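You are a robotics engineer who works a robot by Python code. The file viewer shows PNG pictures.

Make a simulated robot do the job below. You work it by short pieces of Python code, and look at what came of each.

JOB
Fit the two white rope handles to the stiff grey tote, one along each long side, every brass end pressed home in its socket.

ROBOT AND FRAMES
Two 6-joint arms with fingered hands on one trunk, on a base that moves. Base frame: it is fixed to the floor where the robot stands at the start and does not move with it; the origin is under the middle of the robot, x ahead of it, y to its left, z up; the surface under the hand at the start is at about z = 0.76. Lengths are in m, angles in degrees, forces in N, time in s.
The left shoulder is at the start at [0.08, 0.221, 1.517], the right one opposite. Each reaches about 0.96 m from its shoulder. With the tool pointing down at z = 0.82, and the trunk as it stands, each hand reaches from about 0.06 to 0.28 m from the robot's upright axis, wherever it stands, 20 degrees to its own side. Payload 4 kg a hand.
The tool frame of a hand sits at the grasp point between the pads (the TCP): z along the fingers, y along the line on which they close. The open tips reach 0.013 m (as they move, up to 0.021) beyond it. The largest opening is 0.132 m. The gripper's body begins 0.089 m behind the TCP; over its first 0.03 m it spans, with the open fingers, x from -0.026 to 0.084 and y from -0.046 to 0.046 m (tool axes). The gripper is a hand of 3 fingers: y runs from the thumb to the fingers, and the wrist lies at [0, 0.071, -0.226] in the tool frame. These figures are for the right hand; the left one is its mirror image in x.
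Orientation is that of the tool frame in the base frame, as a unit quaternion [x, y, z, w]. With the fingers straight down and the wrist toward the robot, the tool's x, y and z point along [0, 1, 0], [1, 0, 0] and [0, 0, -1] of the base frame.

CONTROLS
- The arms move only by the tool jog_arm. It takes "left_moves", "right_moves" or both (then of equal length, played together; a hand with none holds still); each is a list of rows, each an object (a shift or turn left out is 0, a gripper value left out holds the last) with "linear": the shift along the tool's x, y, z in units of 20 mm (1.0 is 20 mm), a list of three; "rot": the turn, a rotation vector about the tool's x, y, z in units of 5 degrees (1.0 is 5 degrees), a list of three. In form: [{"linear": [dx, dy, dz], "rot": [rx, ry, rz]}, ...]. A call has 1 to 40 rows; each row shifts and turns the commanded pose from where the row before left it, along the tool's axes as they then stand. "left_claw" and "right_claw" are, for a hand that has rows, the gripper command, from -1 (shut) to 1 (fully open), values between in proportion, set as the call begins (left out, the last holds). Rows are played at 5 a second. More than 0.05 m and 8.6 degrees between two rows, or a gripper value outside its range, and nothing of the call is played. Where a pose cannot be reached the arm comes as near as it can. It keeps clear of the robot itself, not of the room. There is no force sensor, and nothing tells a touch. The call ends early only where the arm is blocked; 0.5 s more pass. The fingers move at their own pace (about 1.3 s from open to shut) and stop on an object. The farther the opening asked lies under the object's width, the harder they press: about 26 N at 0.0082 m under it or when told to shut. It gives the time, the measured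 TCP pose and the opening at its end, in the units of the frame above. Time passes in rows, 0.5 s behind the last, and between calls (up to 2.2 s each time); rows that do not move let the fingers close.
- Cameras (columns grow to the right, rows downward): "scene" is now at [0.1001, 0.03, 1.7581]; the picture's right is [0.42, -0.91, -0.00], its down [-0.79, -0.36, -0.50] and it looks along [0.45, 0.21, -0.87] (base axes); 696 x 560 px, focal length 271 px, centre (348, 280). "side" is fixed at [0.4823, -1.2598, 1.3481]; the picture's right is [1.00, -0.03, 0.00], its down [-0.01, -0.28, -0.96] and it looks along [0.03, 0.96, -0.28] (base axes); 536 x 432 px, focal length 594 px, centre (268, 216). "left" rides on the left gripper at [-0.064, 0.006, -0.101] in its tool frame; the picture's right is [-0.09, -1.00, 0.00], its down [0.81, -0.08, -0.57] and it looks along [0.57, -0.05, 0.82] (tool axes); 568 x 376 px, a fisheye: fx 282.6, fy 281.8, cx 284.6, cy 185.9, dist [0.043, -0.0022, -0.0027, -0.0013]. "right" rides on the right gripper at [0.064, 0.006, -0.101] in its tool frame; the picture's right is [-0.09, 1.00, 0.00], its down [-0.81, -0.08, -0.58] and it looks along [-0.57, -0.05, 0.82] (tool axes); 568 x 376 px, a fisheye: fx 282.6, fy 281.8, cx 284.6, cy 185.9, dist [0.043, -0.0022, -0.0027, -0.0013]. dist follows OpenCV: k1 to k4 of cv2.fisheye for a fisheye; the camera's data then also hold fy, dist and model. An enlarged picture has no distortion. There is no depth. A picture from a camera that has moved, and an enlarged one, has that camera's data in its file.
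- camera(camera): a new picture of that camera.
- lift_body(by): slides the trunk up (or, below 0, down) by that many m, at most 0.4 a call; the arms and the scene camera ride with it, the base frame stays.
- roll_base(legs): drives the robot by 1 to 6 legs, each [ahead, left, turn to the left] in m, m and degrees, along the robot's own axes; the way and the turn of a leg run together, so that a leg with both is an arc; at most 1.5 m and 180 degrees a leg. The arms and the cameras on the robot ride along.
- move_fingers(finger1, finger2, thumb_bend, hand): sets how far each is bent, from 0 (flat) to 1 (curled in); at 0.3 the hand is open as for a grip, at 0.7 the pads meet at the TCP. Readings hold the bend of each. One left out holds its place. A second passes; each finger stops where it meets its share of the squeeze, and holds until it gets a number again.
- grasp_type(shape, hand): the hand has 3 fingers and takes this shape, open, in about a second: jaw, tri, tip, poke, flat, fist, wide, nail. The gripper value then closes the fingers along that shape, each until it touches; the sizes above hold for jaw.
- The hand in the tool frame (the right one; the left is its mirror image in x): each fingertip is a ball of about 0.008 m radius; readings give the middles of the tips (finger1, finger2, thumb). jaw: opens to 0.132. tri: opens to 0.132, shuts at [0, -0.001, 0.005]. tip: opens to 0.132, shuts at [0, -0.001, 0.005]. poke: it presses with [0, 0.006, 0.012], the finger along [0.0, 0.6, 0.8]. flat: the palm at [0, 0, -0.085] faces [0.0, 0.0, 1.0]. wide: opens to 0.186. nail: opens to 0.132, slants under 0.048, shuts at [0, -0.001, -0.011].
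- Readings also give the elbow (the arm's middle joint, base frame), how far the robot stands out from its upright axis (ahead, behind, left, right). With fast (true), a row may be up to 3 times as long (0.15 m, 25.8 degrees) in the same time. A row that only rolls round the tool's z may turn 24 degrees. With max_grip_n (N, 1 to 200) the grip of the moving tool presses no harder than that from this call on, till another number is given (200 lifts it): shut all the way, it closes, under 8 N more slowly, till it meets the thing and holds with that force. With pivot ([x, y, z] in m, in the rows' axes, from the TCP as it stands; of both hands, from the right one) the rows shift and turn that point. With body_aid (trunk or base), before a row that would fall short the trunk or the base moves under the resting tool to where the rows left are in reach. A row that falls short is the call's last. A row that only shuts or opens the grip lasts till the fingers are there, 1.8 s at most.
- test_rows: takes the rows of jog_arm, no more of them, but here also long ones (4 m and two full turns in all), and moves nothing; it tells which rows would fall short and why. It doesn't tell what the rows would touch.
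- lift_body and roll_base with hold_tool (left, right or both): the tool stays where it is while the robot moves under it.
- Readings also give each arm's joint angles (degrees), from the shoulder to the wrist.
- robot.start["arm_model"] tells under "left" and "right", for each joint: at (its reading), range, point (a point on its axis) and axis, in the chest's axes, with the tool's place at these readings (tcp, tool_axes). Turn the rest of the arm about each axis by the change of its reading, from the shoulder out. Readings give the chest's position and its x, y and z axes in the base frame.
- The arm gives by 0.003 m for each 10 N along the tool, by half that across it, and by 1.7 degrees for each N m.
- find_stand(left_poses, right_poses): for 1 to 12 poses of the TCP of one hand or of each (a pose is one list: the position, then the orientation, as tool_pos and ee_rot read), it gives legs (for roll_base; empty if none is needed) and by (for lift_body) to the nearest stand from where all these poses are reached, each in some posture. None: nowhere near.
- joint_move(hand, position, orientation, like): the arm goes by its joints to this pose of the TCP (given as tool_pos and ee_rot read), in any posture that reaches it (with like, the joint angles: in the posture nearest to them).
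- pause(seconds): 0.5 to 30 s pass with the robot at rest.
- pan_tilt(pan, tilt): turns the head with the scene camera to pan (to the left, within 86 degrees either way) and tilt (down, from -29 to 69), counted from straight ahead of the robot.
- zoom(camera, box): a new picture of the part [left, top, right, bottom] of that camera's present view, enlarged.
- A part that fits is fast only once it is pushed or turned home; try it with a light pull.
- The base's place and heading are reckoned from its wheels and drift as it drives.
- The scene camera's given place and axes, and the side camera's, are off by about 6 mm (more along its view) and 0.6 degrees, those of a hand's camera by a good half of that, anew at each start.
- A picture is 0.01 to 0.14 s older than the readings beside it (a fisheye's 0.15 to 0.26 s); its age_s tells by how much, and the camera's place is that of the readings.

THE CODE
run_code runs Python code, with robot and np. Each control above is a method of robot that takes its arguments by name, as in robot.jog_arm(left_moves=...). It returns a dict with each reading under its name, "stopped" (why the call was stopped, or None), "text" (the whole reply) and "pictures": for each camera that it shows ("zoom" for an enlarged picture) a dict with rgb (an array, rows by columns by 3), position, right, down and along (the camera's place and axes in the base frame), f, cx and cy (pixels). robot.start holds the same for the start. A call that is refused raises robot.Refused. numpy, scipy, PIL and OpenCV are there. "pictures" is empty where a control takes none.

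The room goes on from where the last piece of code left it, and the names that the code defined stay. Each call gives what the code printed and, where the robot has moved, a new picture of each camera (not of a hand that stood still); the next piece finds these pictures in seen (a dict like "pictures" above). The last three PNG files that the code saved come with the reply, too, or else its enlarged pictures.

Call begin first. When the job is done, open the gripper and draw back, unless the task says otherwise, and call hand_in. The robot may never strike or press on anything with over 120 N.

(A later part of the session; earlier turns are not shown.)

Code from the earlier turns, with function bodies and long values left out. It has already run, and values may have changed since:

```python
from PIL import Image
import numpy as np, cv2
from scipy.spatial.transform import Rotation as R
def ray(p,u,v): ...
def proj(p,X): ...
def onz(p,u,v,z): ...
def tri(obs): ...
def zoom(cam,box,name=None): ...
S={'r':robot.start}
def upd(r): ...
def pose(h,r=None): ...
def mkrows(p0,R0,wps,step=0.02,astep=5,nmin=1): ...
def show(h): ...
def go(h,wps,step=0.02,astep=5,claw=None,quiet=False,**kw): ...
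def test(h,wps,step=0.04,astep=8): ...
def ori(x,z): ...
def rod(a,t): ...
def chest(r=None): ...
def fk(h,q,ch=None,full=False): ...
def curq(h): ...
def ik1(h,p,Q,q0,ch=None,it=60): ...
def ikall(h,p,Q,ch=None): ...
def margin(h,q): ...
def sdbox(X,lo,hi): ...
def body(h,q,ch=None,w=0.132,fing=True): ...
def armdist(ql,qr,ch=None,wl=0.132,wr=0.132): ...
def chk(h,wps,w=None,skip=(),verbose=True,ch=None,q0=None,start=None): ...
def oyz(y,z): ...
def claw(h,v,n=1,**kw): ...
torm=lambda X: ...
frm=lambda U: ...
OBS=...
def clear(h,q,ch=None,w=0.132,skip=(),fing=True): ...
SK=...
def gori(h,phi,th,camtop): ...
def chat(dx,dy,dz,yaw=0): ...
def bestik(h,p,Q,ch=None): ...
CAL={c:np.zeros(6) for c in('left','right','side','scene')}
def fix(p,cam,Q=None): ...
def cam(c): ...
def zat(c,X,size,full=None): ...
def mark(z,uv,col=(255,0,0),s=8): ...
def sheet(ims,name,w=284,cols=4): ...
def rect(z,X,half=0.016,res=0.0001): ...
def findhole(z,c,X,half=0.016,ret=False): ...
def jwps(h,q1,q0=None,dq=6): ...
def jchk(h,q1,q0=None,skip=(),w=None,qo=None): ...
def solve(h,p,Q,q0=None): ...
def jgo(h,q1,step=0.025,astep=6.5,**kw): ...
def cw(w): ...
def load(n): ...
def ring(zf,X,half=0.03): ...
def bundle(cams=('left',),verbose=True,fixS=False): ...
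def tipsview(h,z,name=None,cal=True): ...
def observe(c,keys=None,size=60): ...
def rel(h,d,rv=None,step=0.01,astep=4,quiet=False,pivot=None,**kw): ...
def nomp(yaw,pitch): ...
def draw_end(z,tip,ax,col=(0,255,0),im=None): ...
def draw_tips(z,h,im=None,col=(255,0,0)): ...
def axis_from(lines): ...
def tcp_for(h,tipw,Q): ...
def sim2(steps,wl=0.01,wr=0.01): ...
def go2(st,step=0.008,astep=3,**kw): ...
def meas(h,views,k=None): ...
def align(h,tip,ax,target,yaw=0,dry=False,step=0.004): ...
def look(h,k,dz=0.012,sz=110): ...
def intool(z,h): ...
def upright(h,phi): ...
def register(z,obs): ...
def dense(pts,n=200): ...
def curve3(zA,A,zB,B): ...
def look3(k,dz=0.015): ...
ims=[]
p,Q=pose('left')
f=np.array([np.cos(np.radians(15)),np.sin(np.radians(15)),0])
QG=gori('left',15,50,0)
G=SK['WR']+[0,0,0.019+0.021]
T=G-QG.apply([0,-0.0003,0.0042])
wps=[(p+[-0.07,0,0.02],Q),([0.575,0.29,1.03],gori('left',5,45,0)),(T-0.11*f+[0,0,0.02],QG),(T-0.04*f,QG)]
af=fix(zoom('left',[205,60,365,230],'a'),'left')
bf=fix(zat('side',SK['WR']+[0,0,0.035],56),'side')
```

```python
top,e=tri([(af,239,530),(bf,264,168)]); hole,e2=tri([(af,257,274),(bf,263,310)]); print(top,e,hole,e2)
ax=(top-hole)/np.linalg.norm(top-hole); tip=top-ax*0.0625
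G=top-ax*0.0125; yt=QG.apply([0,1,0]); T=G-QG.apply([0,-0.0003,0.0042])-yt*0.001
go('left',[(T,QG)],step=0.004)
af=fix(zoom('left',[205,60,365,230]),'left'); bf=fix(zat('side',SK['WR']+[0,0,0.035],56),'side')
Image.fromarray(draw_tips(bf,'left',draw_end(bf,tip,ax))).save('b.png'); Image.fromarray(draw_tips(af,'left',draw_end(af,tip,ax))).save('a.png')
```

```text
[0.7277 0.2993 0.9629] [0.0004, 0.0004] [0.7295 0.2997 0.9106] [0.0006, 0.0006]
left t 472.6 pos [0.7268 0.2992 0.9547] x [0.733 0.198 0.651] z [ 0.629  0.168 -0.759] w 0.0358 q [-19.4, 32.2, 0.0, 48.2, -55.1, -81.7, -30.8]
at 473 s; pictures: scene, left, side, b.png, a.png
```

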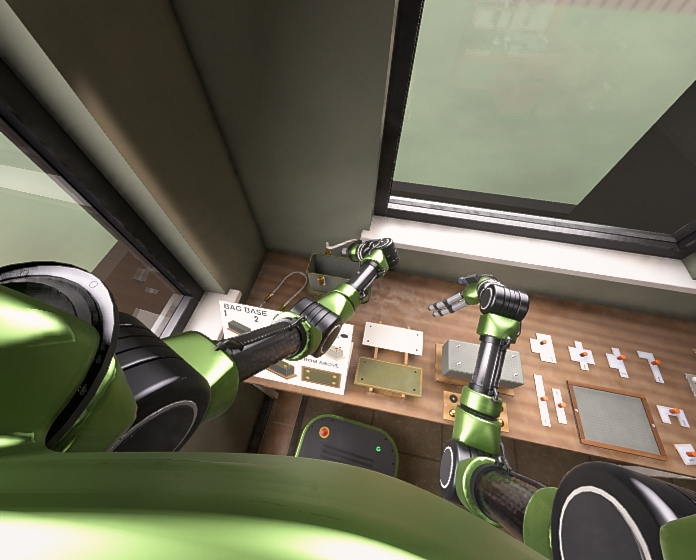

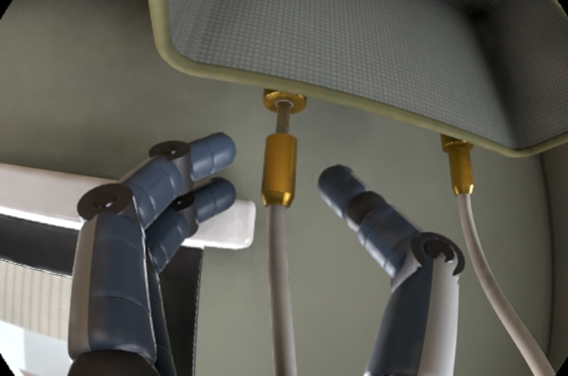

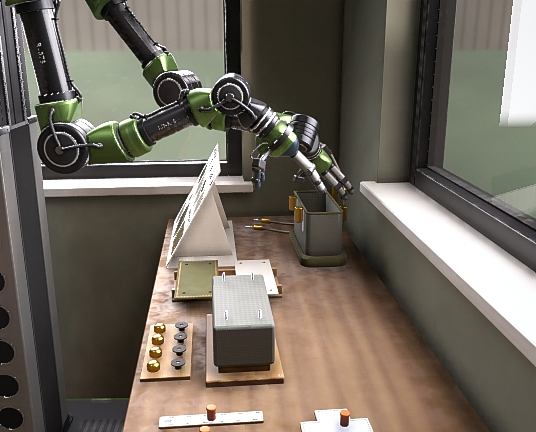

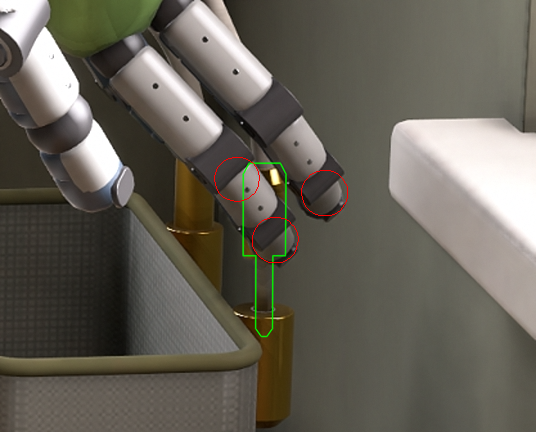

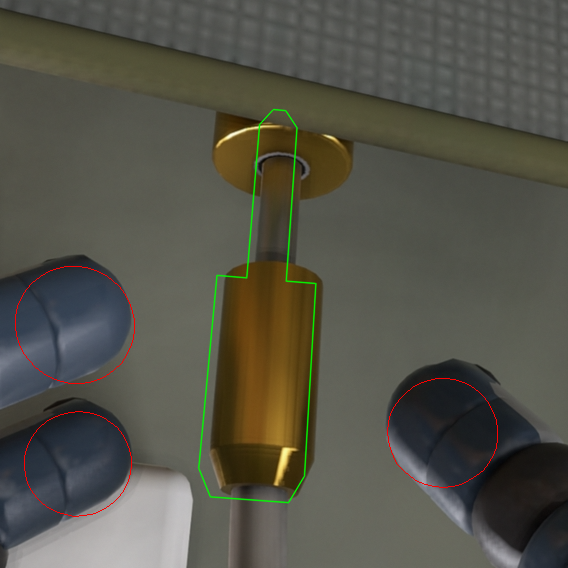

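```python
rel('left',-0.0013*f+[0,0,-0.001]-yt*0.002,step=0.001)
claw('left',-1,n=4,max_grip_n=6); claw('left',-1,n=3,max_grip_n=14)
af=fix(zoom('left',[205,60,365,230],'a'),'left'); bf=fix(zat('side',SK['WR']+[0,0,0.025],48),'side'); Image.fromarray(bf['rgb']).save('b.png')
```

```text
left t 473.5 pos [0.7234 0.2998 0.9542] x [0.733 0.198 0.651] z [ 0.629  0.168 -0.759] w 0.0358 q [-19.4, 31.8, 0.0, 48.7, -55.1, -81.7, -30.9]
left w 0.0075 bend [0.68, 0.67, 0.68] tips [[-0.0118, 0.0115, 0.0051], [0.0119, 0.0131, 0.006], [-0.0001, -0.0131, 0.0038]]
left w 0.0078 bend [0.69, 0.67, 0.68] tips [[-0.0118, 0.0115, 0.0051], [0.0115, 0.0123, 0.0046], [-0.0007, -0.0124, 0.0038]]
at 476 s; pictures: scene, left, side, a.png, b.png
```

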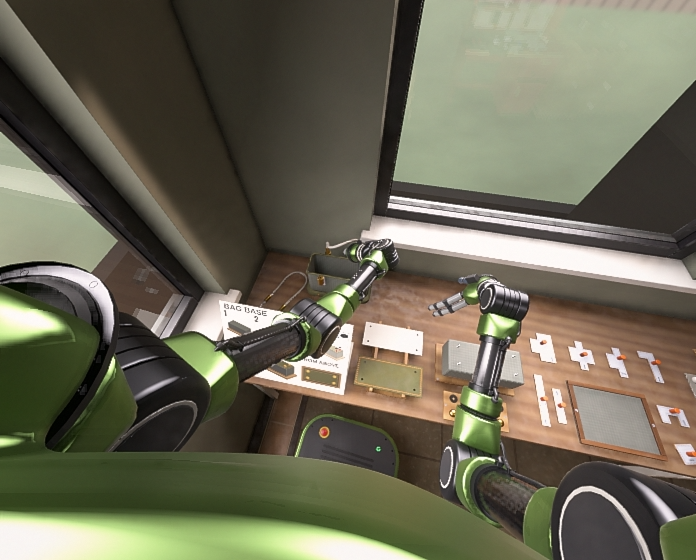

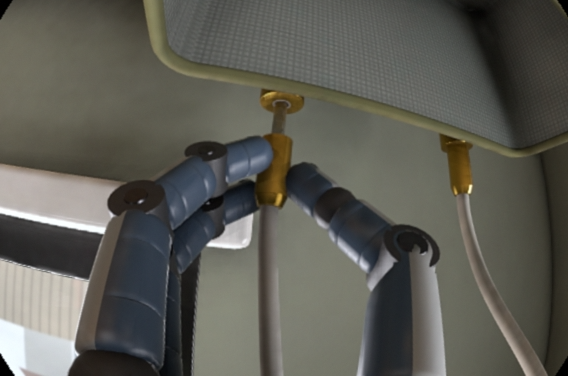

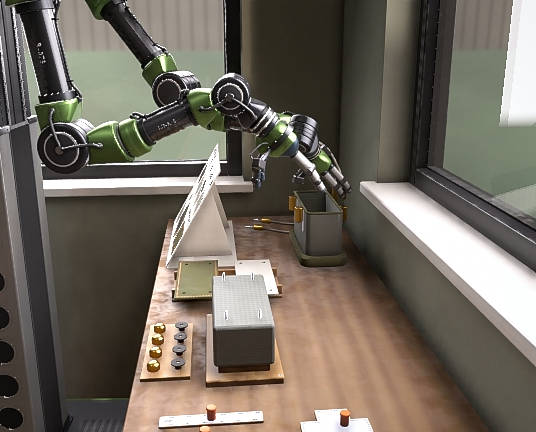

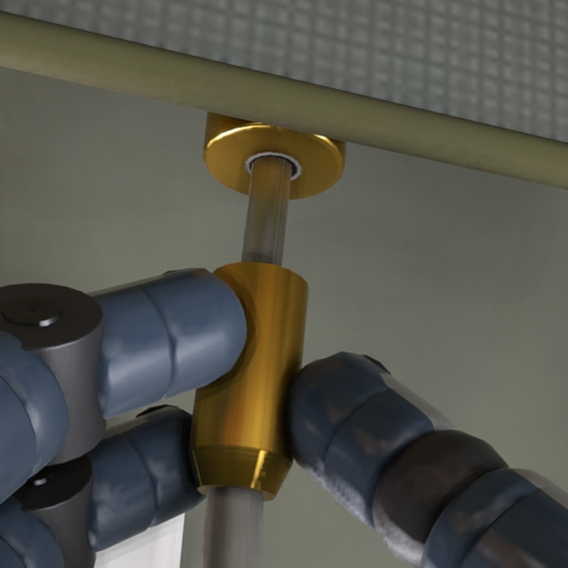

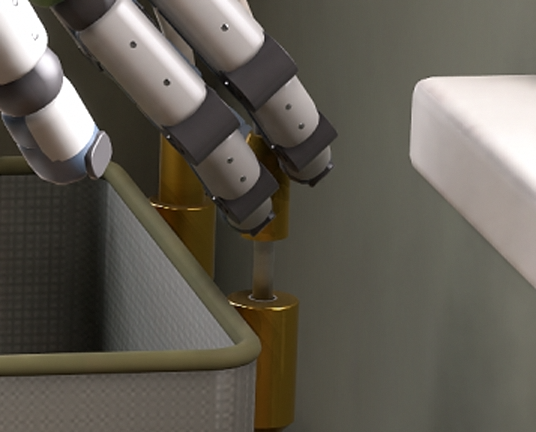

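```python
p,Q=pose('left'); pv=p+Q.apply([0,0.001,0.0045])
wps=[]
for a_ in np.linspace(0,-35,8)[1:]:
    dR=R.from_euler('z',a_,degrees=True); wps.append((pv+dR.apply(p-pv),dR*Q))
go('left',wps,step=0.004,astep=1.3)
b1=zat('side',SK['WR']+[0,0,0.02],40)['rgb']
rel('left',[0,0,-0.014],step=0.002); print(S['r']['left_fingertips'])
b2=zat('side',SK['WR']+[0,0,0.02],40)['rgb']
sheet([b1,b2],'b',w=536,cols=2); af=fix(zoom('left',[205,60,365,230],'a'),'left')
```

```text
left t 482.5 pos [0.7244 0.3021 0.9548] x [ 0.714 -0.262  0.649] z [ 0.61  -0.223 -0.76 ] w 0.0075 q [-10.7, 19.4, 0.0, 68.7, -44.6, -52.1, -67.3]
left t 484.2 pos [0.7253 0.3029 0.9447] x [ 0.71  -0.259  0.655] z [ 0.615 -0.225 -0.756] w 0.0076 q [-10.7, 19.6, 0.0, 66.4, -45.8, -50.4, -65.2]
[[-0.0113, 0.0101, 0.0044], [0.0117, 0.0121, 0.0048], [-0.0002, -0.0123, 0.0035]]
at 484 s; pictures: scene, left, side, b.png, a.png
```

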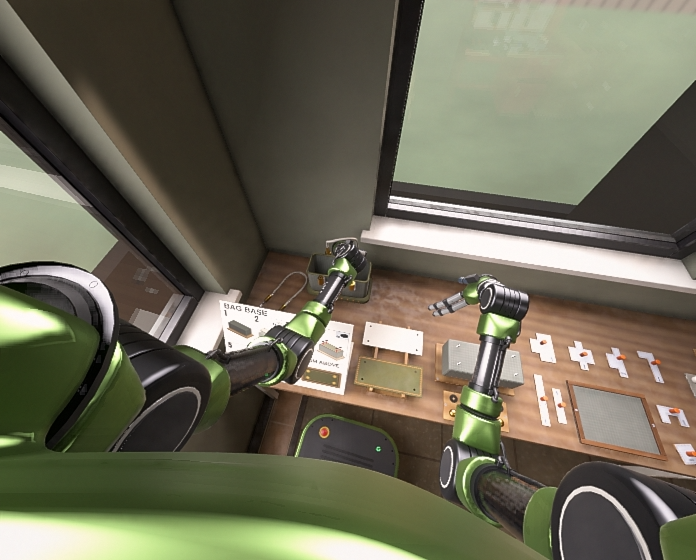

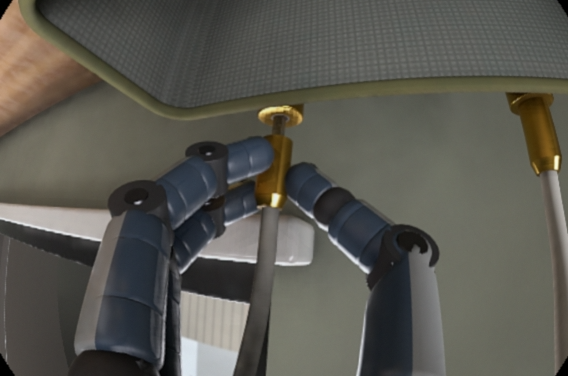

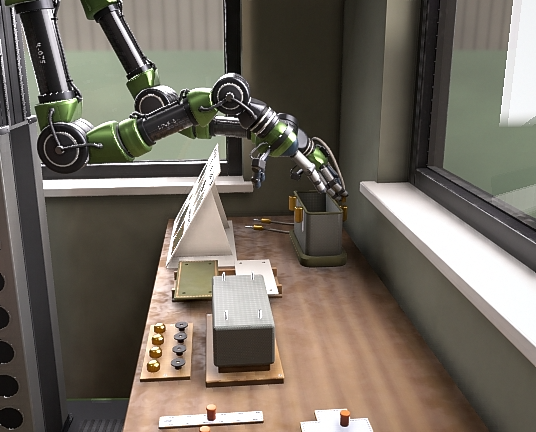

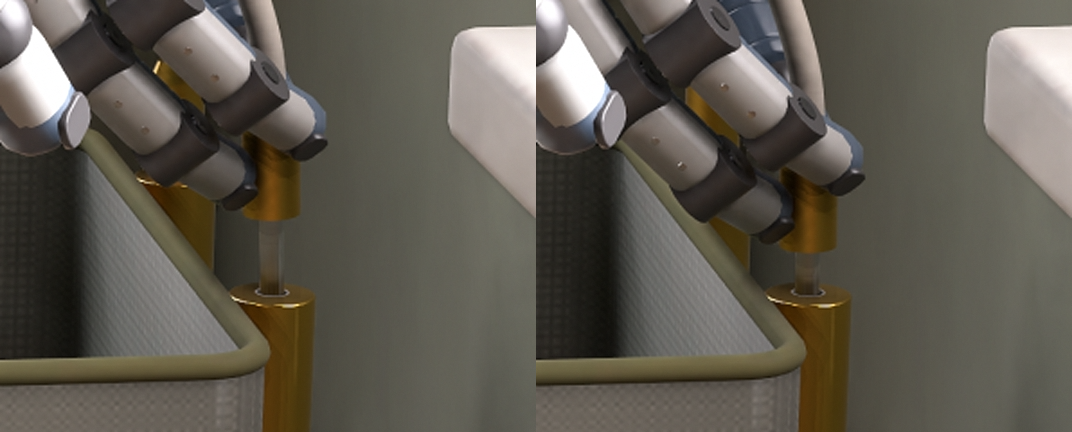

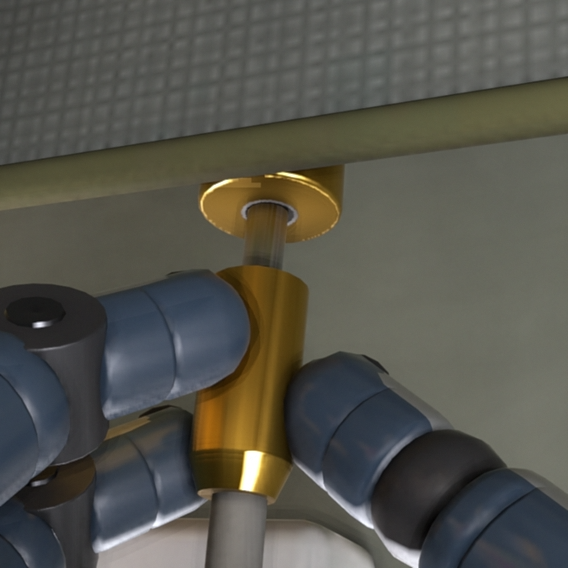

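```python
claw('left',-1,n=2,max_grip_n=22)
ims=[]
for dz in(0.006,0.005,0.003):
    rel('left',[-0.0004,0,-dz],step=0.0015); print(S['r']['left_fingertips'])
    ims.append(zat('side',SK['WR']+[0,0,0.008],26)['rgb'])
sheet(ims,'b',w=400,cols=3); af=fix(zoom('left',[225,90,335,220],'a'),'left')
```

```text
left w 0.0078 bend [0.69, 0.68, 0.68] tips [[-0.0119, 0.01, 0.0041], [0.0117, 0.0121, 0.0048], [0.0005, -0.0114, 0.0042]]
left t 486.1 pos [0.726  0.3043 0.9417] x [ 0.709 -0.259  0.656] z [ 0.617 -0.225 -0.754] w 0.0079 q [-10.6, 20.0, 0.0, 65.1, -46.4, -49.6, -64.3]
[[-0.0119, 0.01, 0.0041], [0.0117, 0.0121, 0.0048], [0.0005, -0.0114, 0.0042]]
left t 487.3 pos [0.725  0.3038 0.9373] x [ 0.71  -0.259  0.655] z [ 0.615 -0.225 -0.756] w 0.0079 q [-10.6, 20.1, 0.0, 64.0, -47.0, -48.9, -63.3]
[[-0.0117, 0.009, 0.0045], [0.0117, 0.0121, 0.0048], [0.0005, -0.0114, 0.0042]]
left t 488.2 pos [0.7255 0.3048 0.9324] x [ 0.71  -0.258  0.655] z [ 0.614 -0.226 -0.756] w 0.0079 q [-10.6, 20.4, 0.0, 63.1, -47.4, -48.5, -62.7]
[[-0.0117, 0.009, 0.0045], [0.0117, 0.0121, 0.0048], [0.0005, -0.0114, 0.0042]]
at 488 s; pictures: scene, left, side, b.png, a.png
```

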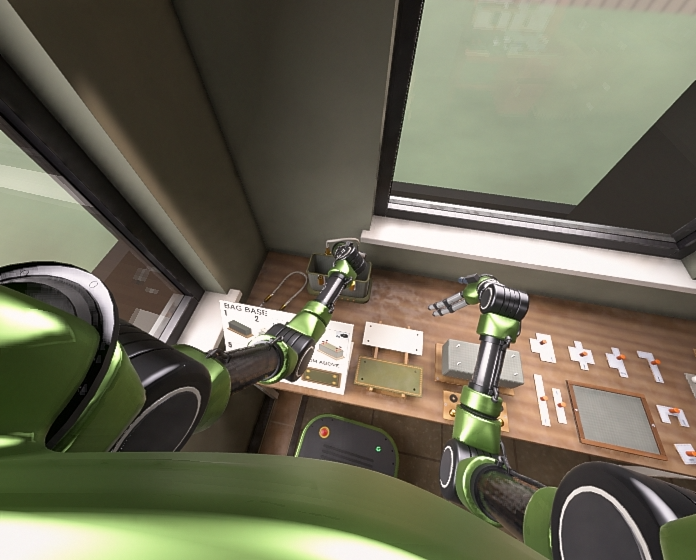

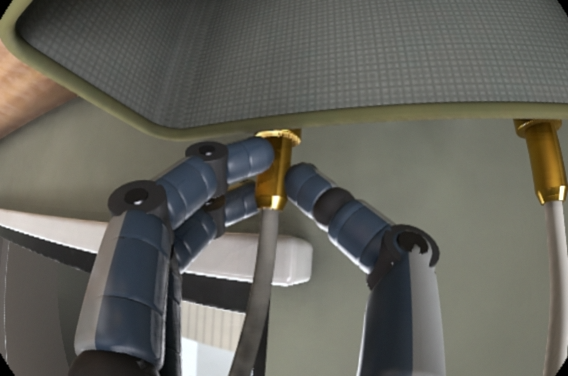

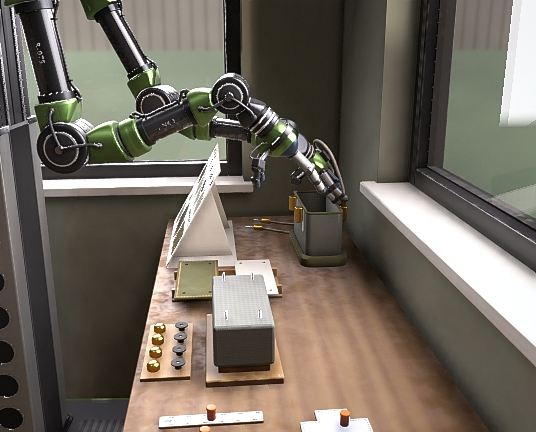

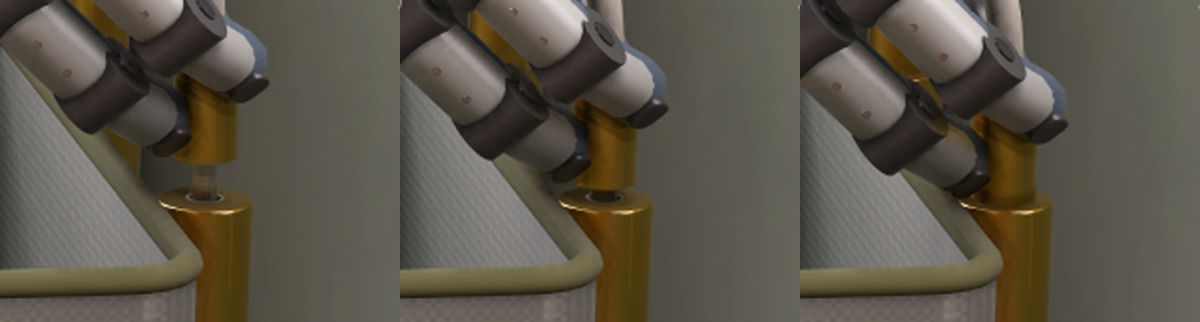

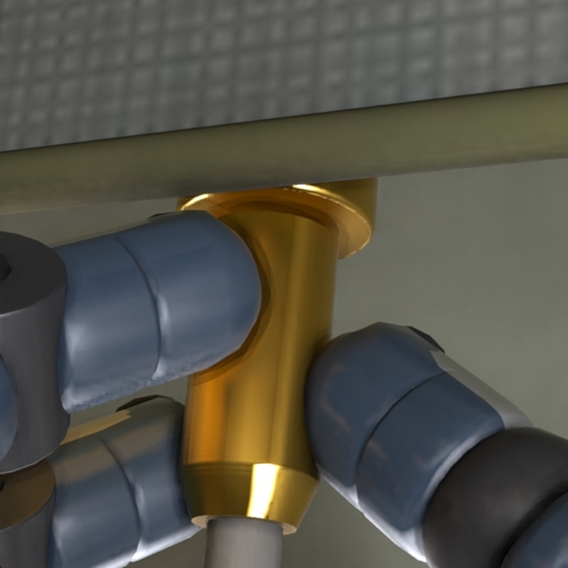

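```python
ims=[]
for dz in(-0.003,0.008,0.003,0.0015):
    rel('left',[0,0,dz],step=0.0015); print(S['r']['left_fingertips'])
    ims.append(zat('side',SK['WR']+[0,0,0.002],22)['rgb'])
sheet(ims,'b',w=500,cols=2)
```

```text
left t 488.8 pos [0.7254 0.3047 0.932 ] x [ 0.709 -0.256  0.657] z [ 0.617 -0.226 -0.754] w 0.0079 q [-10.6, 20.4, 0.0, 62.8, -47.7, -48.2, -62.3]
[[-0.0123, 0.0099, 0.0038], [0.0117, 0.0121, 0.0048], [0.0005, -0.0114, 0.0042]]
left t 490.4 pos [0.7254 0.3048 0.9325] x [ 0.715 -0.258  0.65 ] z [ 0.61  -0.223 -0.76 ] w 0.0078 q [-10.7, 20.2, 0.0, 63.6, -47.2, -49.0, -63.2]
[[-0.0127, 0.0095, 0.0044], [0.0117, 0.0121, 0.0048], [0.0005, -0.0114, 0.0042]]
left t 491.3 pos [0.7245 0.3028 0.9339] x [ 0.716 -0.261  0.648] z [ 0.609 -0.222 -0.761] w 0.0077 q [-10.8, 20.0, 0.0, 64.2, -46.9, -49.4, -63.7]
[[-0.0127, 0.0095, 0.0044], [0.0117, 0.0121, 0.0048], [0.0005, -0.0114, 0.0042]]
left t 492.4 pos [0.7245 0.3037 0.934 ] x [ 0.716 -0.261  0.648] z [ 0.609 -0.222 -0.761] w 0.0077 q [-10.7, 19.8, 0.0, 64.7, -46.6, -49.6, -64.1]
[[-0.0127, 0.0095, 0.0044], [0.0117, 0.0121, 0.0048], [0.0005, -0.0114, 0.0042]]
at 493 s; pictures: scene, side, b.png
```

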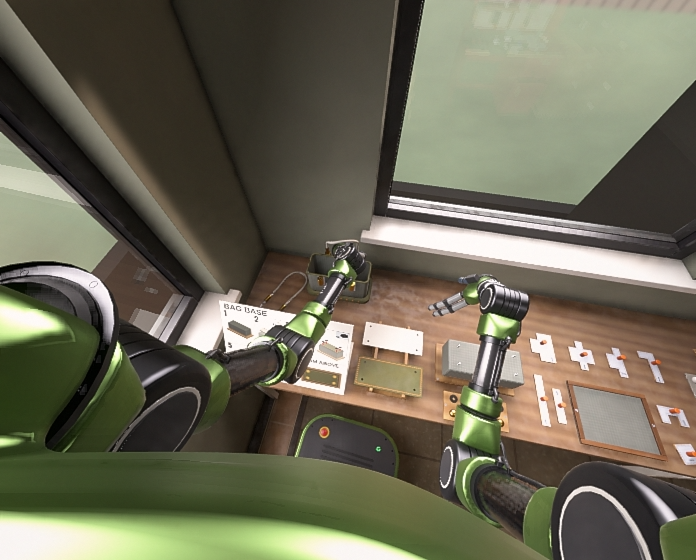

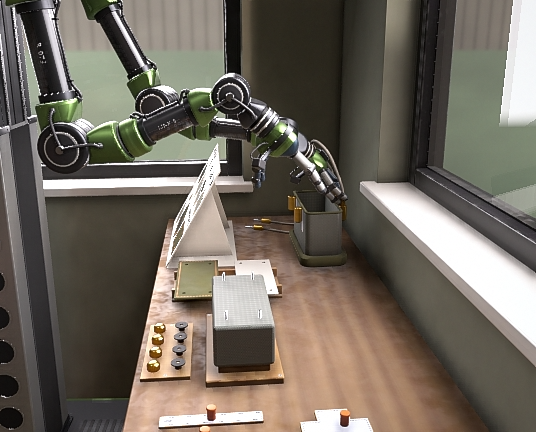

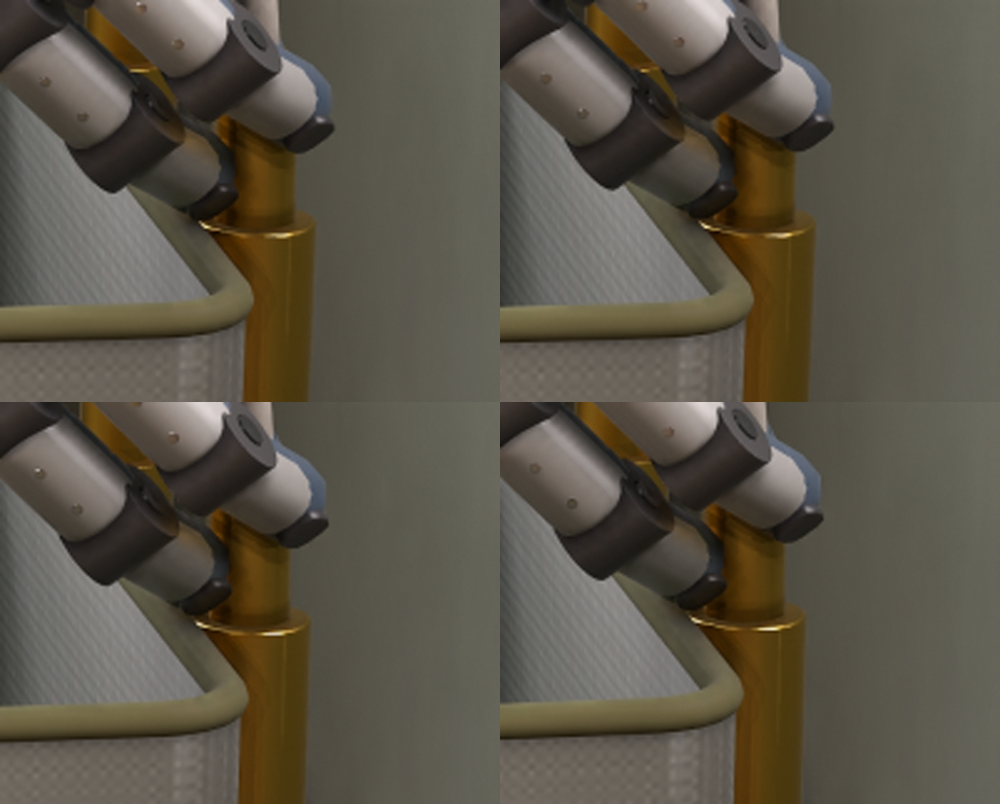

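```python
rel('left',[0,0,-0.0035],step=0.001)
claw('left',cw(0.03),n=2,max_grip_n=200)
f2=np.array([np.cos(np.radians(-15)),np.sin(np.radians(-15)),0])
rel('left',-0.01*f2+[0,0,0.015],step=0.004)
rel('left',-0.11*f2+[0,0,0.03],step=0.006)
rel('left',[-0.03,0,0.03],step=0.01)
upd(robot.pause(seconds=2))
bf=zoom('side',[280,115,380,230],'b'); Image.fromarray(zoom('right',[250,160,420,330])['rgb']).save('a.png')
```

```text
left t 493.7 pos [0.7252 0.3035 0.9334] x [ 0.714 -0.26   0.65 ] z [ 0.61  -0.222 -0.76 ] w 0.0076 q [-10.7, 19.9, 0.0, 64.4, -46.8, -49.3, -63.7]
left w 0.0314 bend [0.61, 0.61, 0.6] tips [[-0.0127, 0.0236, 0.0053], [0.0121, 0.0227, 0.0052], [0.0005, -0.0242, 0.0034]]
left t 497.2 pos [0.7141 0.3059 0.9459] x [ 0.715 -0.262  0.648] z [ 0.608 -0.224 -0.761] w 0.0314 q [-10.7, 17.5, 0.0, 69.9, -45.0, -51.6, -66.8]
left t 501.6 pos [0.6072 0.3336 0.9753] x [ 0.715 -0.262  0.648] z [ 0.608 -0.224 -0.761] w 0.0314 q [-9.6, -0.3, 0.0, 97.5, -39.7, -58.0, -75.8]
left t 503.0 pos [0.5768 0.3353 1.0066] x [ 0.714 -0.26   0.65 ] z [ 0.61  -0.224 -0.76 ] w 0.0314 q [-10.3, -4.4, 0.0, 106.8, -38.2, -62.5, -79.0]
at 505 s; pictures: scene, left, side, b.png, a.png
```

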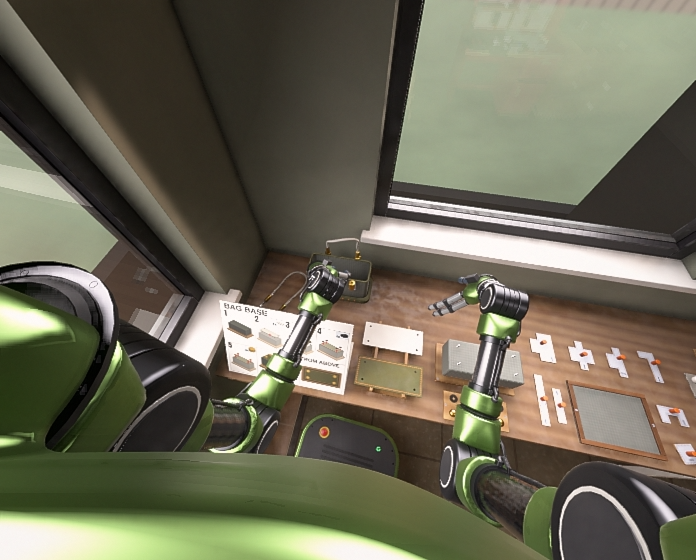

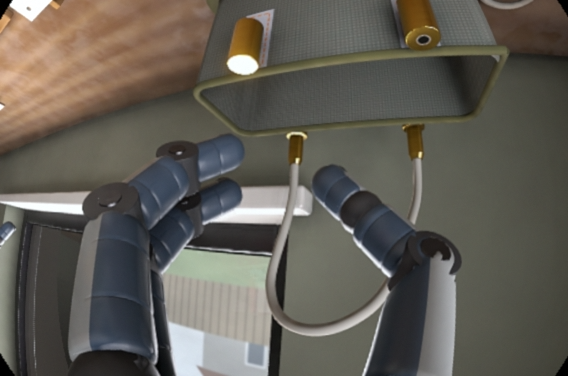

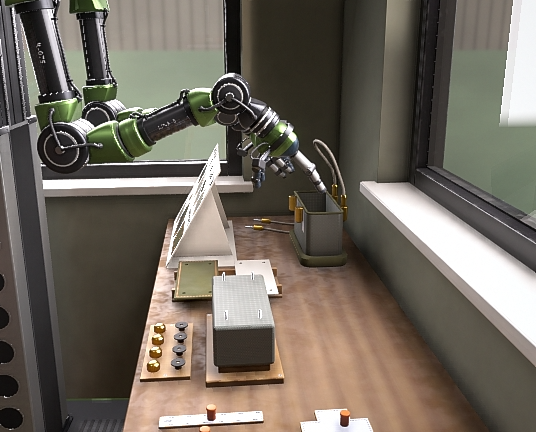

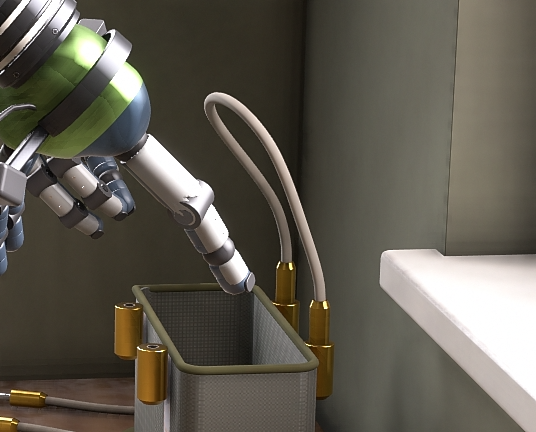

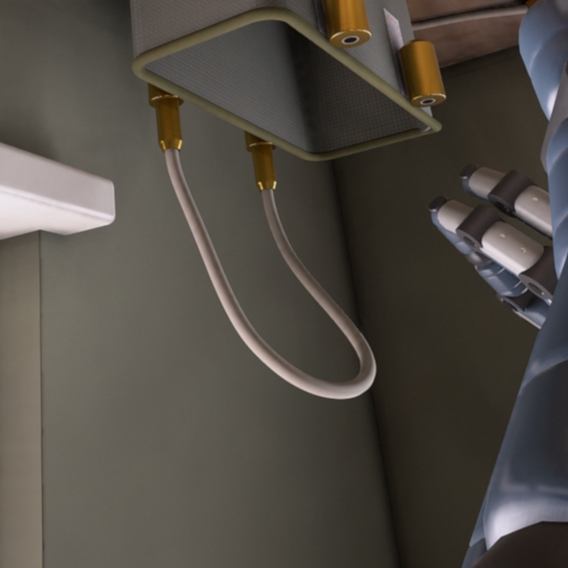

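```python
OBS['arch1']=([0.665,0.235,0.91],[0.755,0.39,1.095]); OBS['tote']=([0.632,0.19,0.76],[0.742,0.43,0.914])
p,Q=pose('left')
wps=[([0.56,0.40,1.07],Q),([0.59,0.55,1.07],gori('left',-15,70,0))]
ok,_=chk('left',wps)
if ok: go('left',wps)
Qt=gori('left',-16,90,0)
for base in[(-0.011,0.163),(0.03,0.163),(0.02,0.27),(0.05,0.27)]:
    for dz in(-0.04,-0.06,-0.08,-0.10,-0.12,-0.14):
        ch=chat(*base,dz); q,e=ik1('left',np.array([0.628,0.598,0.759])-[0.004,0,-0.003],Qt,[15,40,30,-30,-60,-90],ch)
        if e<1e-3 and q[2]>18: print(base,dz,q.round(0),clear('left',q,ch,0.022,('table',)),clear('left',q,ch,0.022,('table','tote'))); break
```

```text
[0.56 0.4  1.07] q [  1.  -6. 120. -28. -67. -95.] margin 27.4 err 0.0 jump 4 (0.046, 'tip', 'arch1') (0.271, 'wrist', 'tip')
[0.59 0.55 1.07] q [  16.   13.  104.  -25.  -81. -118.] margin 28.4 err 0.0 jump 4 (0.047, 'tip', 'arch1') (0.286, 'elbow', 'elbow')
left t 508.8 pos [0.5902 0.5484 1.0686] x [ 0.906 -0.241  0.348] z [ 0.335 -0.094 -0.938] w 0.0314 q [15.8, 12.6, 0.0, 104.2, -24.9, -80.0, -117.2]
(-0.011, 0.163) -0.08 [ 15.  38.  28. -44. -52. -97.] (0.012, 'fore', 'sign') (0.012, 'fore', 'sign')
(0.03, 0.163) -0.04 [ 16.  32.  31. -46. -49. -96.] (0.02, 'wrist', 'tote') (0.023, 'fore', 'sign')
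(0.02, 0.27) -0.04 [  4.  28.  37. -45. -59. -88.] (0.012, 'fore', 'sign') (0.012, 'fore', 'sign')
(0.05, 0.27) -0.04 [  5.  21.  50. -43. -62. -92.] (-0.008, 'fore', 'sign') (-0.008, 'fore', 'sign')
at 509 s; pictures: scene, left, side
```

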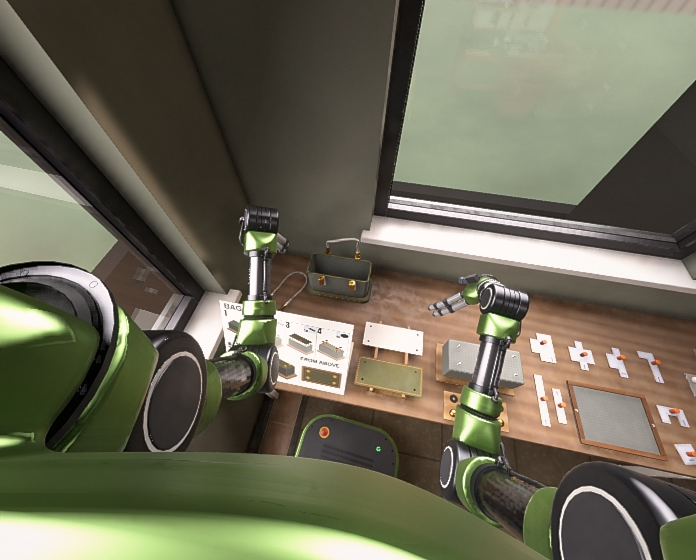

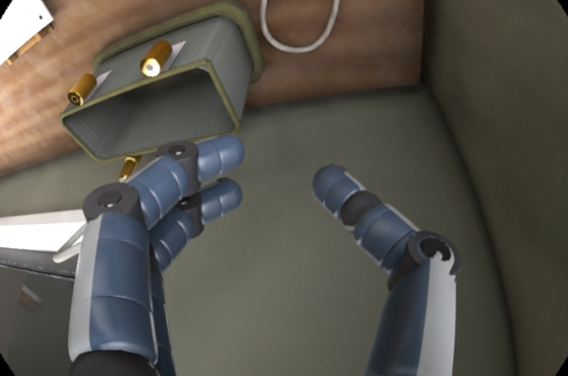

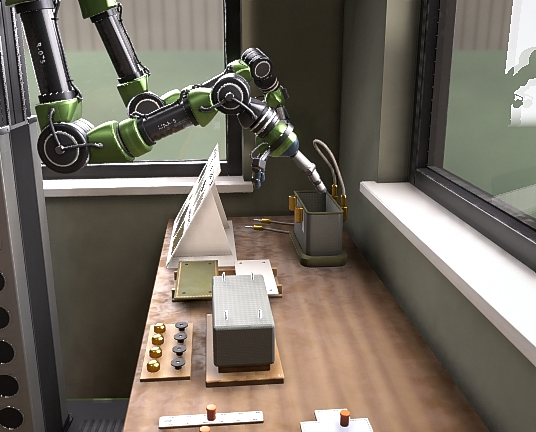

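```python
res=[]
for bx in(-0.011,0.01,0.03,0.05):
  for by in(0.163,0.22,0.27):
    for dz in np.arange(0.06,-0.1,-0.01):
        ch=chat(bx,by,dz); q,e=ik1('left',np.array([0.632,0.597,0.759])-[0.004,0,-0.003],Qt,[15,40,30,-30,-60,-90],ch)
        if e<5e-4 and q[2]>20:
            cs=[]
            for zz in(0,0.03,0.06,0.1):
                qq,_=ik1('left',np.array([0.632,0.597,0.759+zz])-[0.004,0,-0.003],Qt,q,ch); cs.append(clear('left',qq,ch,0.022,[k for k in OBS if not k.startswith('sign')])[0])
            print(bx,by,round(dz,2),q.round(0),cs); break
```

```text
-0.011 0.163 -0.08 [ 15.  40.  24. -45. -51. -95.] [0.02, 0.006, 0.007, 0.015]
-0.011 0.22 -0.07 [  9.  37.  28. -45. -55. -91.] [0.016, 0.006, 0.008, 0.016]
-0.011 0.27 -0.06 [  4.  37.  25. -46. -57. -85.] [0.025, 0.012, 0.013, 0.021]
0.01 0.163 -0.06 [ 16.  36.  28. -46. -50. -95.] [0.022, 0.011, 0.012, 0.02]
0.01 0.22 -0.04 [ 10.  37.  22. -49. -50. -86.] [0.041, 0.022, 0.022, 0.029]
0.01 0.27 -0.04 [  4.  33.  28. -47. -56. -85.] [0.029, 0.018, 0.019, 0.027]
0.03 0.163 -0.04 [ 16.  33.  29. -47. -48. -94.] [0.029, 0.018, 0.019, 0.026]
0.03 0.22 -0.02 [ 10.  34.  22. -50. -49. -84.] [0.048, 0.03, 0.03, 0.036]
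0.03 0.27 -0.02 [  4.  31.  28. -48. -54. -83.] [0.037, 0.026, 0.027, 0.034]
0.05 0.163 -0.02 [ 17.  31.  28. -48. -46. -92.] [0.039, 0.027, 0.027, 0.034]
0.05 0.22 -0.0 [ 10.  33.  21. -52. -47. -81.] [0.061, 0.039, 0.038, 0.045]
0.05 0.27 -0.0 [  5.  29.  27. -49. -52. -81.] [0.048, 0.035, 0.035, 0.043]
at 509 s; pictures: none, as the robot has not moved
```

```python
CAL['scene']=CAL['scene']*0
sc=cam('scene'); sd=fix(cam('side'),'side')
print('base top',[onz(sd,u,v,z).round(2) for u,v in[(120,420),(100,402)] for z in(0.2,0.3)])
for z in(0.0,0.2,0.25,0.3):
    print(z,'front',onz(sc,350,419,z).round(3),'left',onz(sc,298,455,z).round(3),'right',onz(sc,398,460,z).round(3),'edge',onz(sc,350,402,z).round(3))
z=zoom('scene',[215,360,335,470],'a')
```

```text
base top [array([0.06, 0.35, 0.2 ]), array([0.09, 0.21, 0.3 ]), array([-0.03,  0.45,  0.2 ]), array([0.01, 0.3 , 0.3 ])]
0.0 front [0.239 0.207 0.   ] left [-0.005  0.437  0.   ] right [ 0.114 -0.094  0.   ] edge [0.326 0.231 0.   ]
0.2 front [0.222 0.204 0.2  ] left [0.006 0.408 0.2  ] right [ 0.112 -0.063  0.2  ] edge [0.3   0.225 0.2  ]
0.25 front [0.218 0.204 0.25 ] left [0.009 0.4   0.25 ] right [ 0.111 -0.055  0.25 ] edge [0.293 0.223 0.25 ]
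0.3 front [0.214 0.203 0.3  ] left [0.012 0.393 0.3  ] right [ 0.11  -0.048  0.3  ] edge [0.287 0.222 0.3  ]
at 509 s; pictures: a.png
```

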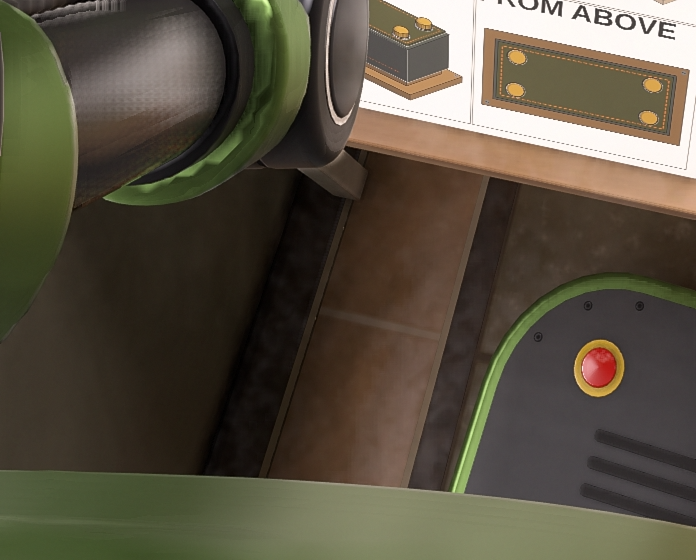

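```python
rel('left',[-0.04,-0.05,0.02],step=0.015)
r=upd(robot.roll_base(legs=[[0.05,0.065,0]])); print(r['robot x, y, heading'],r['chest position']); show('left'); show('right')
upd(robot.grasp_type(shape='nail',hand='left')); claw('left',cw(0.022))
wps=[([0.60,0.585,1.03],Qt),([0.615,0.595,0.93],Qt)]
ok,_=chk('left',wps+[([0.632,0.597,0.80],Qt),([0.632,0.597,0.76],Qt)],w=0.022,skip=('table',))
go('left',wps,step=0.015)
```

```text
left t 510.2 pos [0.5498 0.4981 1.0895] x [ 0.906 -0.241  0.348] z [ 0.335 -0.092 -0.938] w 0.0314 q [10.3, 6.8, 0.0, 115.4, -27.8, -87.0, -115.3]
[0.0425, 0.2293, -0.2] [0.0384, 0.222, 1.5194]
left t 512.2 pos [0.5978 0.5608 1.09  ] x [ 0.906 -0.243  0.348] z [ 0.335 -0.092 -0.938] w 0.0313 q [10.3, 6.8, 0.0, 115.4, -27.8, -87.0, -115.3]
right t 512.2 pos [0.6054 0.0405 1.0525] x [-0.435 -0.749 -0.5  ] z [ 0.25   0.434 -0.866] w 0.131 q [3.6, 0.8, 0.0, 113.1, 3.5, -65.7, -142.3]
left w 0.0213 bend [0.69, 0.69, 0.48] tips [[-0.0118, 0.0189, -0.011], [0.0121, 0.0193, -0.0109], [-0.0003, -0.0205, -0.012]]
[0.6   0.585 1.03 ] q [   9.   15.   97.  -36.  -92. -123.] margin 23.1 err 0.0 jump 4 (0.08, 'palm', 'lwall') (0.303, 'elbow', 'elbow')
[0.615 0.595 0.93 ] q [  10.   16.   79.  -36.  -78. -113.] margin 25.4 err 0.0 jump 3 (0.045, 'wrist', 'arch1') (0.31, 'upper', 'upper')
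[0.632 0.597 0.8  ] q [ 10.  26.  40. -44. -56. -93.] margin 38.1 err 0.0001 jump 8 (0.028, 'wrist', 'arch1') (0.311, 'upper', 'upper')
[0.632 0.597 0.76 ] q [ 10.  35.  17. -53. -46. -79.] margin 15.1 err 0.0077 jump 12 (0.026, 'wrist', 'tote') (0.317, 'upper', 'upper')
left t 518.8 pos [0.6136 0.5937 0.9288] x [ 0.961 -0.277 -0.002] z [-0.002 -0.002 -1.   ] w 0.0218 q [9.9, 15.4, 0.0, 79.2, -36.3, -77.3, -113.0]
at 519 s; pictures: scene, right, left, side
```

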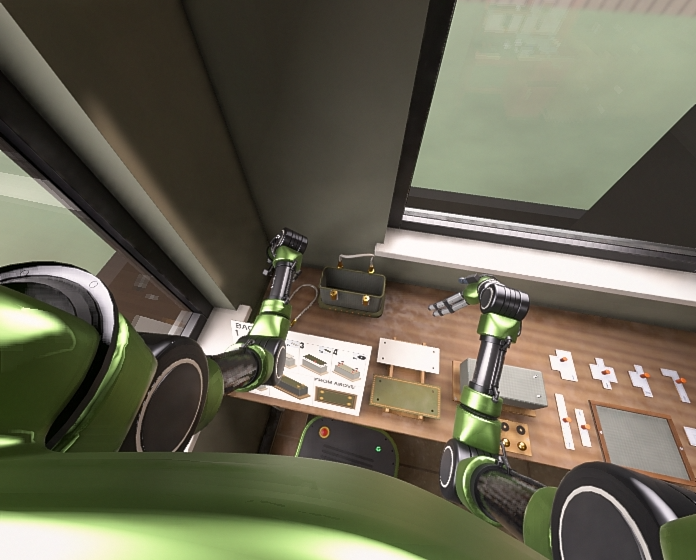

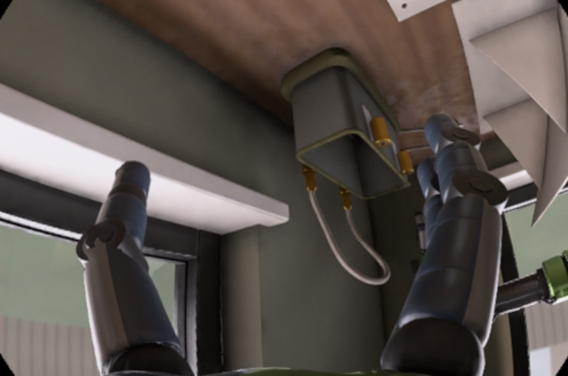

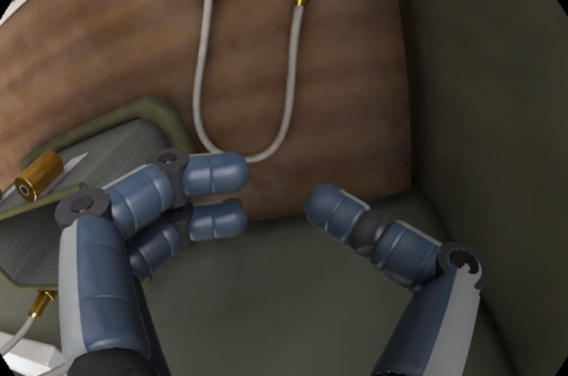

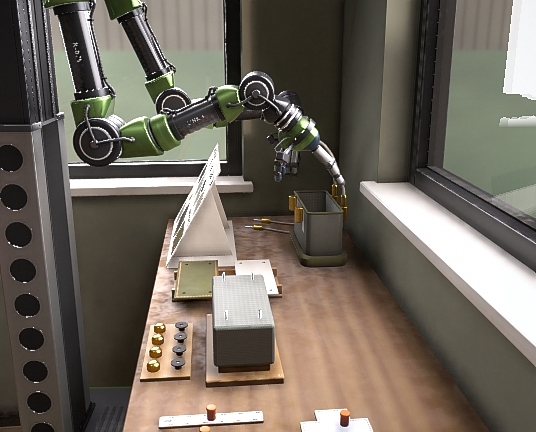

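```python
p,Q=pose('right'); wps=[(p+[0.0,-0.05,0.22],gori('right',50,35,0))]; ok,_=chk('right',wps)
if ok: go('right',wps)
r=upd(robot.lift_body(by=-0.02)); show('left')
af=fix(zoom('left',[175,0,345,190],'a'),'left')
bf=zoom('side',[150,60,350,240],'b')
```

```text
[ 0.6085 -0.0081  1.2717] q [  19.    9.  134.   21.  -81. -128.] margin 13.2 err 0.0 jump 2 (0.141, 'tip', 'sill') (0.311, 'upper', 'upper')
right t 522.4 pos [ 0.6067 -0.0088  1.2714] x [-0.368 -0.441 -0.819] z [ 0.529  0.625 -0.574] w 0.131 q [19.1, 8.3, 0.0, 134.1, 21.2, -80.8, -128.6]
left t 523.5 pos [0.6135 0.5948 0.9093] x [ 0.961 -0.277  0.   ] z [ 0. -0. -1.] w 0.0218 q [9.8, 15.3, 0.0, 79.1, -36.4, -77.1, -112.9]
at 523 s; pictures: scene, right, left, side, a.png, b.png
```

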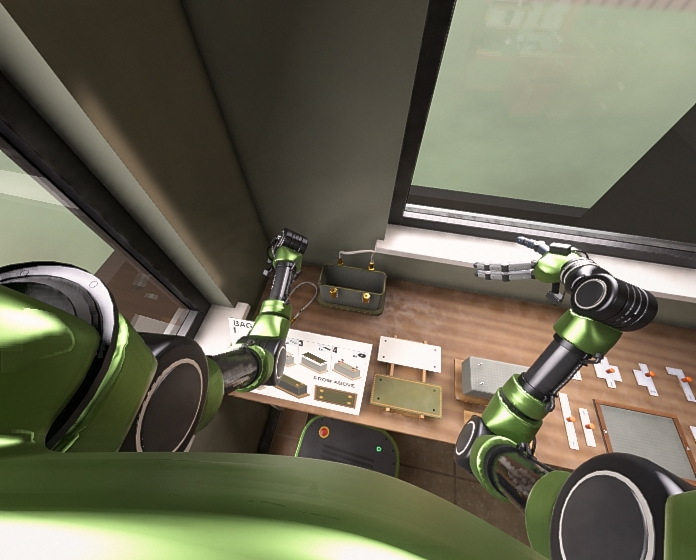

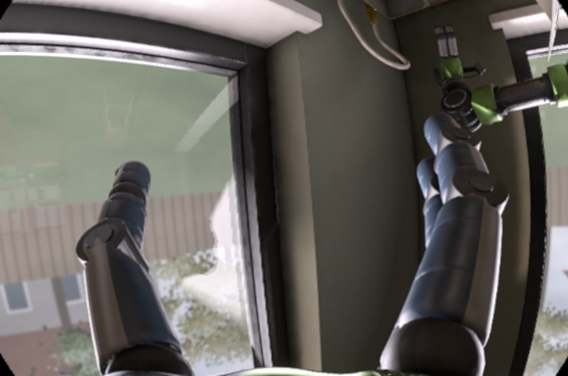

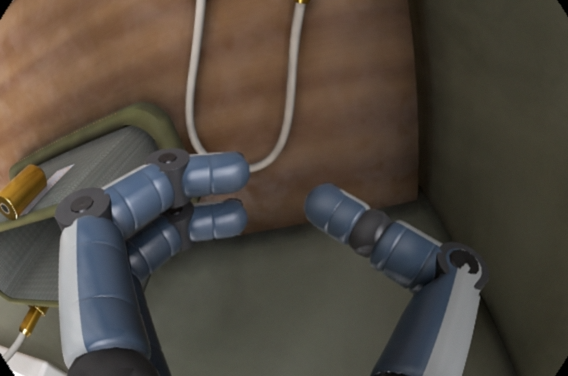

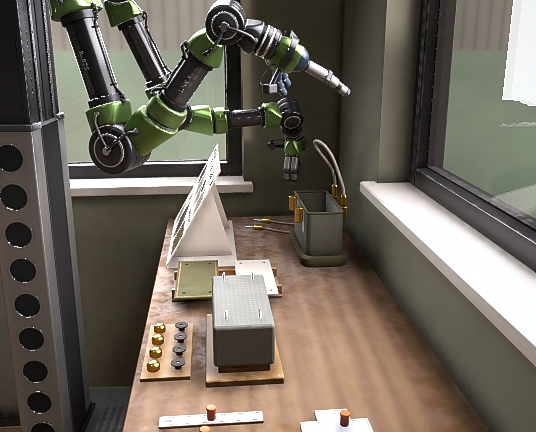

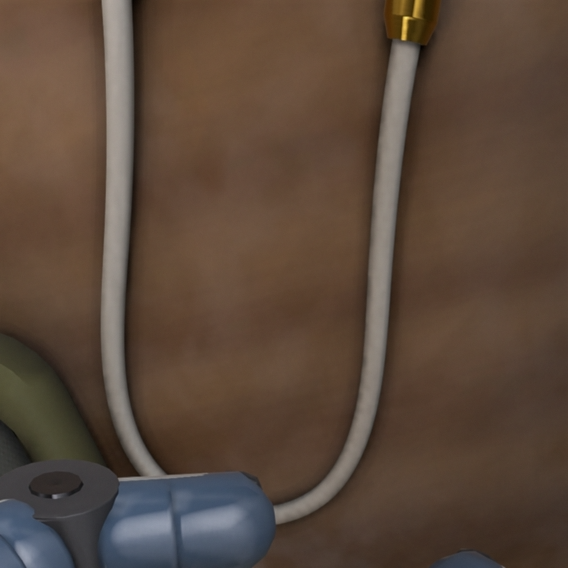

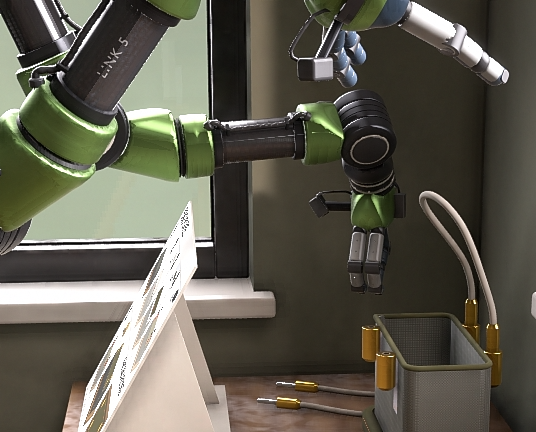

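```python
X=np.array([onz(af,*uv,0.7635) for uv in[(405,42),(391,150),(381,250),(376,330),(370,390),(360,435),(340,478)]]); s=np.r_[0,np.cumsum(np.linalg.norm(np.diff(X,axis=0),axis=1))]
print(np.c_[X,s])
Gp=np.array([np.interp(0.103,s,X[:,i]) for i in range(3)]); d=np.array([np.interp(0.115,s,X[:,i])-np.interp(0.091,s,X[:,i]) for i in range(3)]); hd=np.degrees(np.arctan2(d[1],d[0])); print(Gp,hd)
Qt=gori('left',hd,90,0)
wps=[([Gp[0],Gp[1],0.83],Qt),([Gp[0],Gp[1],0.78],Qt)]
ok,_=chk('left',wps+[([Gp[0],Gp[1],0.757],Qt)],w=0.022,skip=('table',))
if ok: go('left',wps,step=0.008)
af=fix(zoom('left',[205,70,365,230],'a'),'left'); bf=zoom('side',[170,110,330,250],'b')
```

```text
[[0.5412 0.6226 0.7635 0.    ]
 [0.5667 0.6144 0.7635 0.0268]
 [0.5943 0.6066 0.7635 0.0555]
 [0.6199 0.6005 0.7635 0.0818]
 [0.6412 0.5945 0.7635 0.104 ]
 [0.6584 0.5875 0.7635 0.1225]
 [0.6753 0.5762 0.7635 0.1429]]
[0.6403 0.5948 0.7635] -18.633699205893766
[0.6403 0.5948 0.83  ] q [  10.   23.   55.  -40.  -63. -104.] margin 40.4 err 0.0 jump 6 (0.024, 'wrist', 'arch1') (0.318, 'upper', 'upper')
[0.6403 0.5948 0.78  ] q [ 10.  28.  37. -45. -53. -94.] margin 34.5 err 0.0001 jump 7 (0.025, 'wrist', 'arch1') (0.321, 'upper', 'upper')
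[0.6403 0.5948 0.757 ] q [ 10.  38.  14. -54. -45. -81.] margin 11.9 err 0.0002 jump 16 (0.018, 'wrist', 'tote') (0.324, 'upper', 'upper')
left t 527.6 pos [0.64   0.5949 0.7797] x [ 0.949 -0.316 -0.004] z [-0.004 -0.001 -1.   ] w 0.0218 q [9.5, 28.3, 0.0, 36.5, -45.1, -53.4, -93.7]
at 528 s; pictures: scene, left, side, a.png, b.png
```

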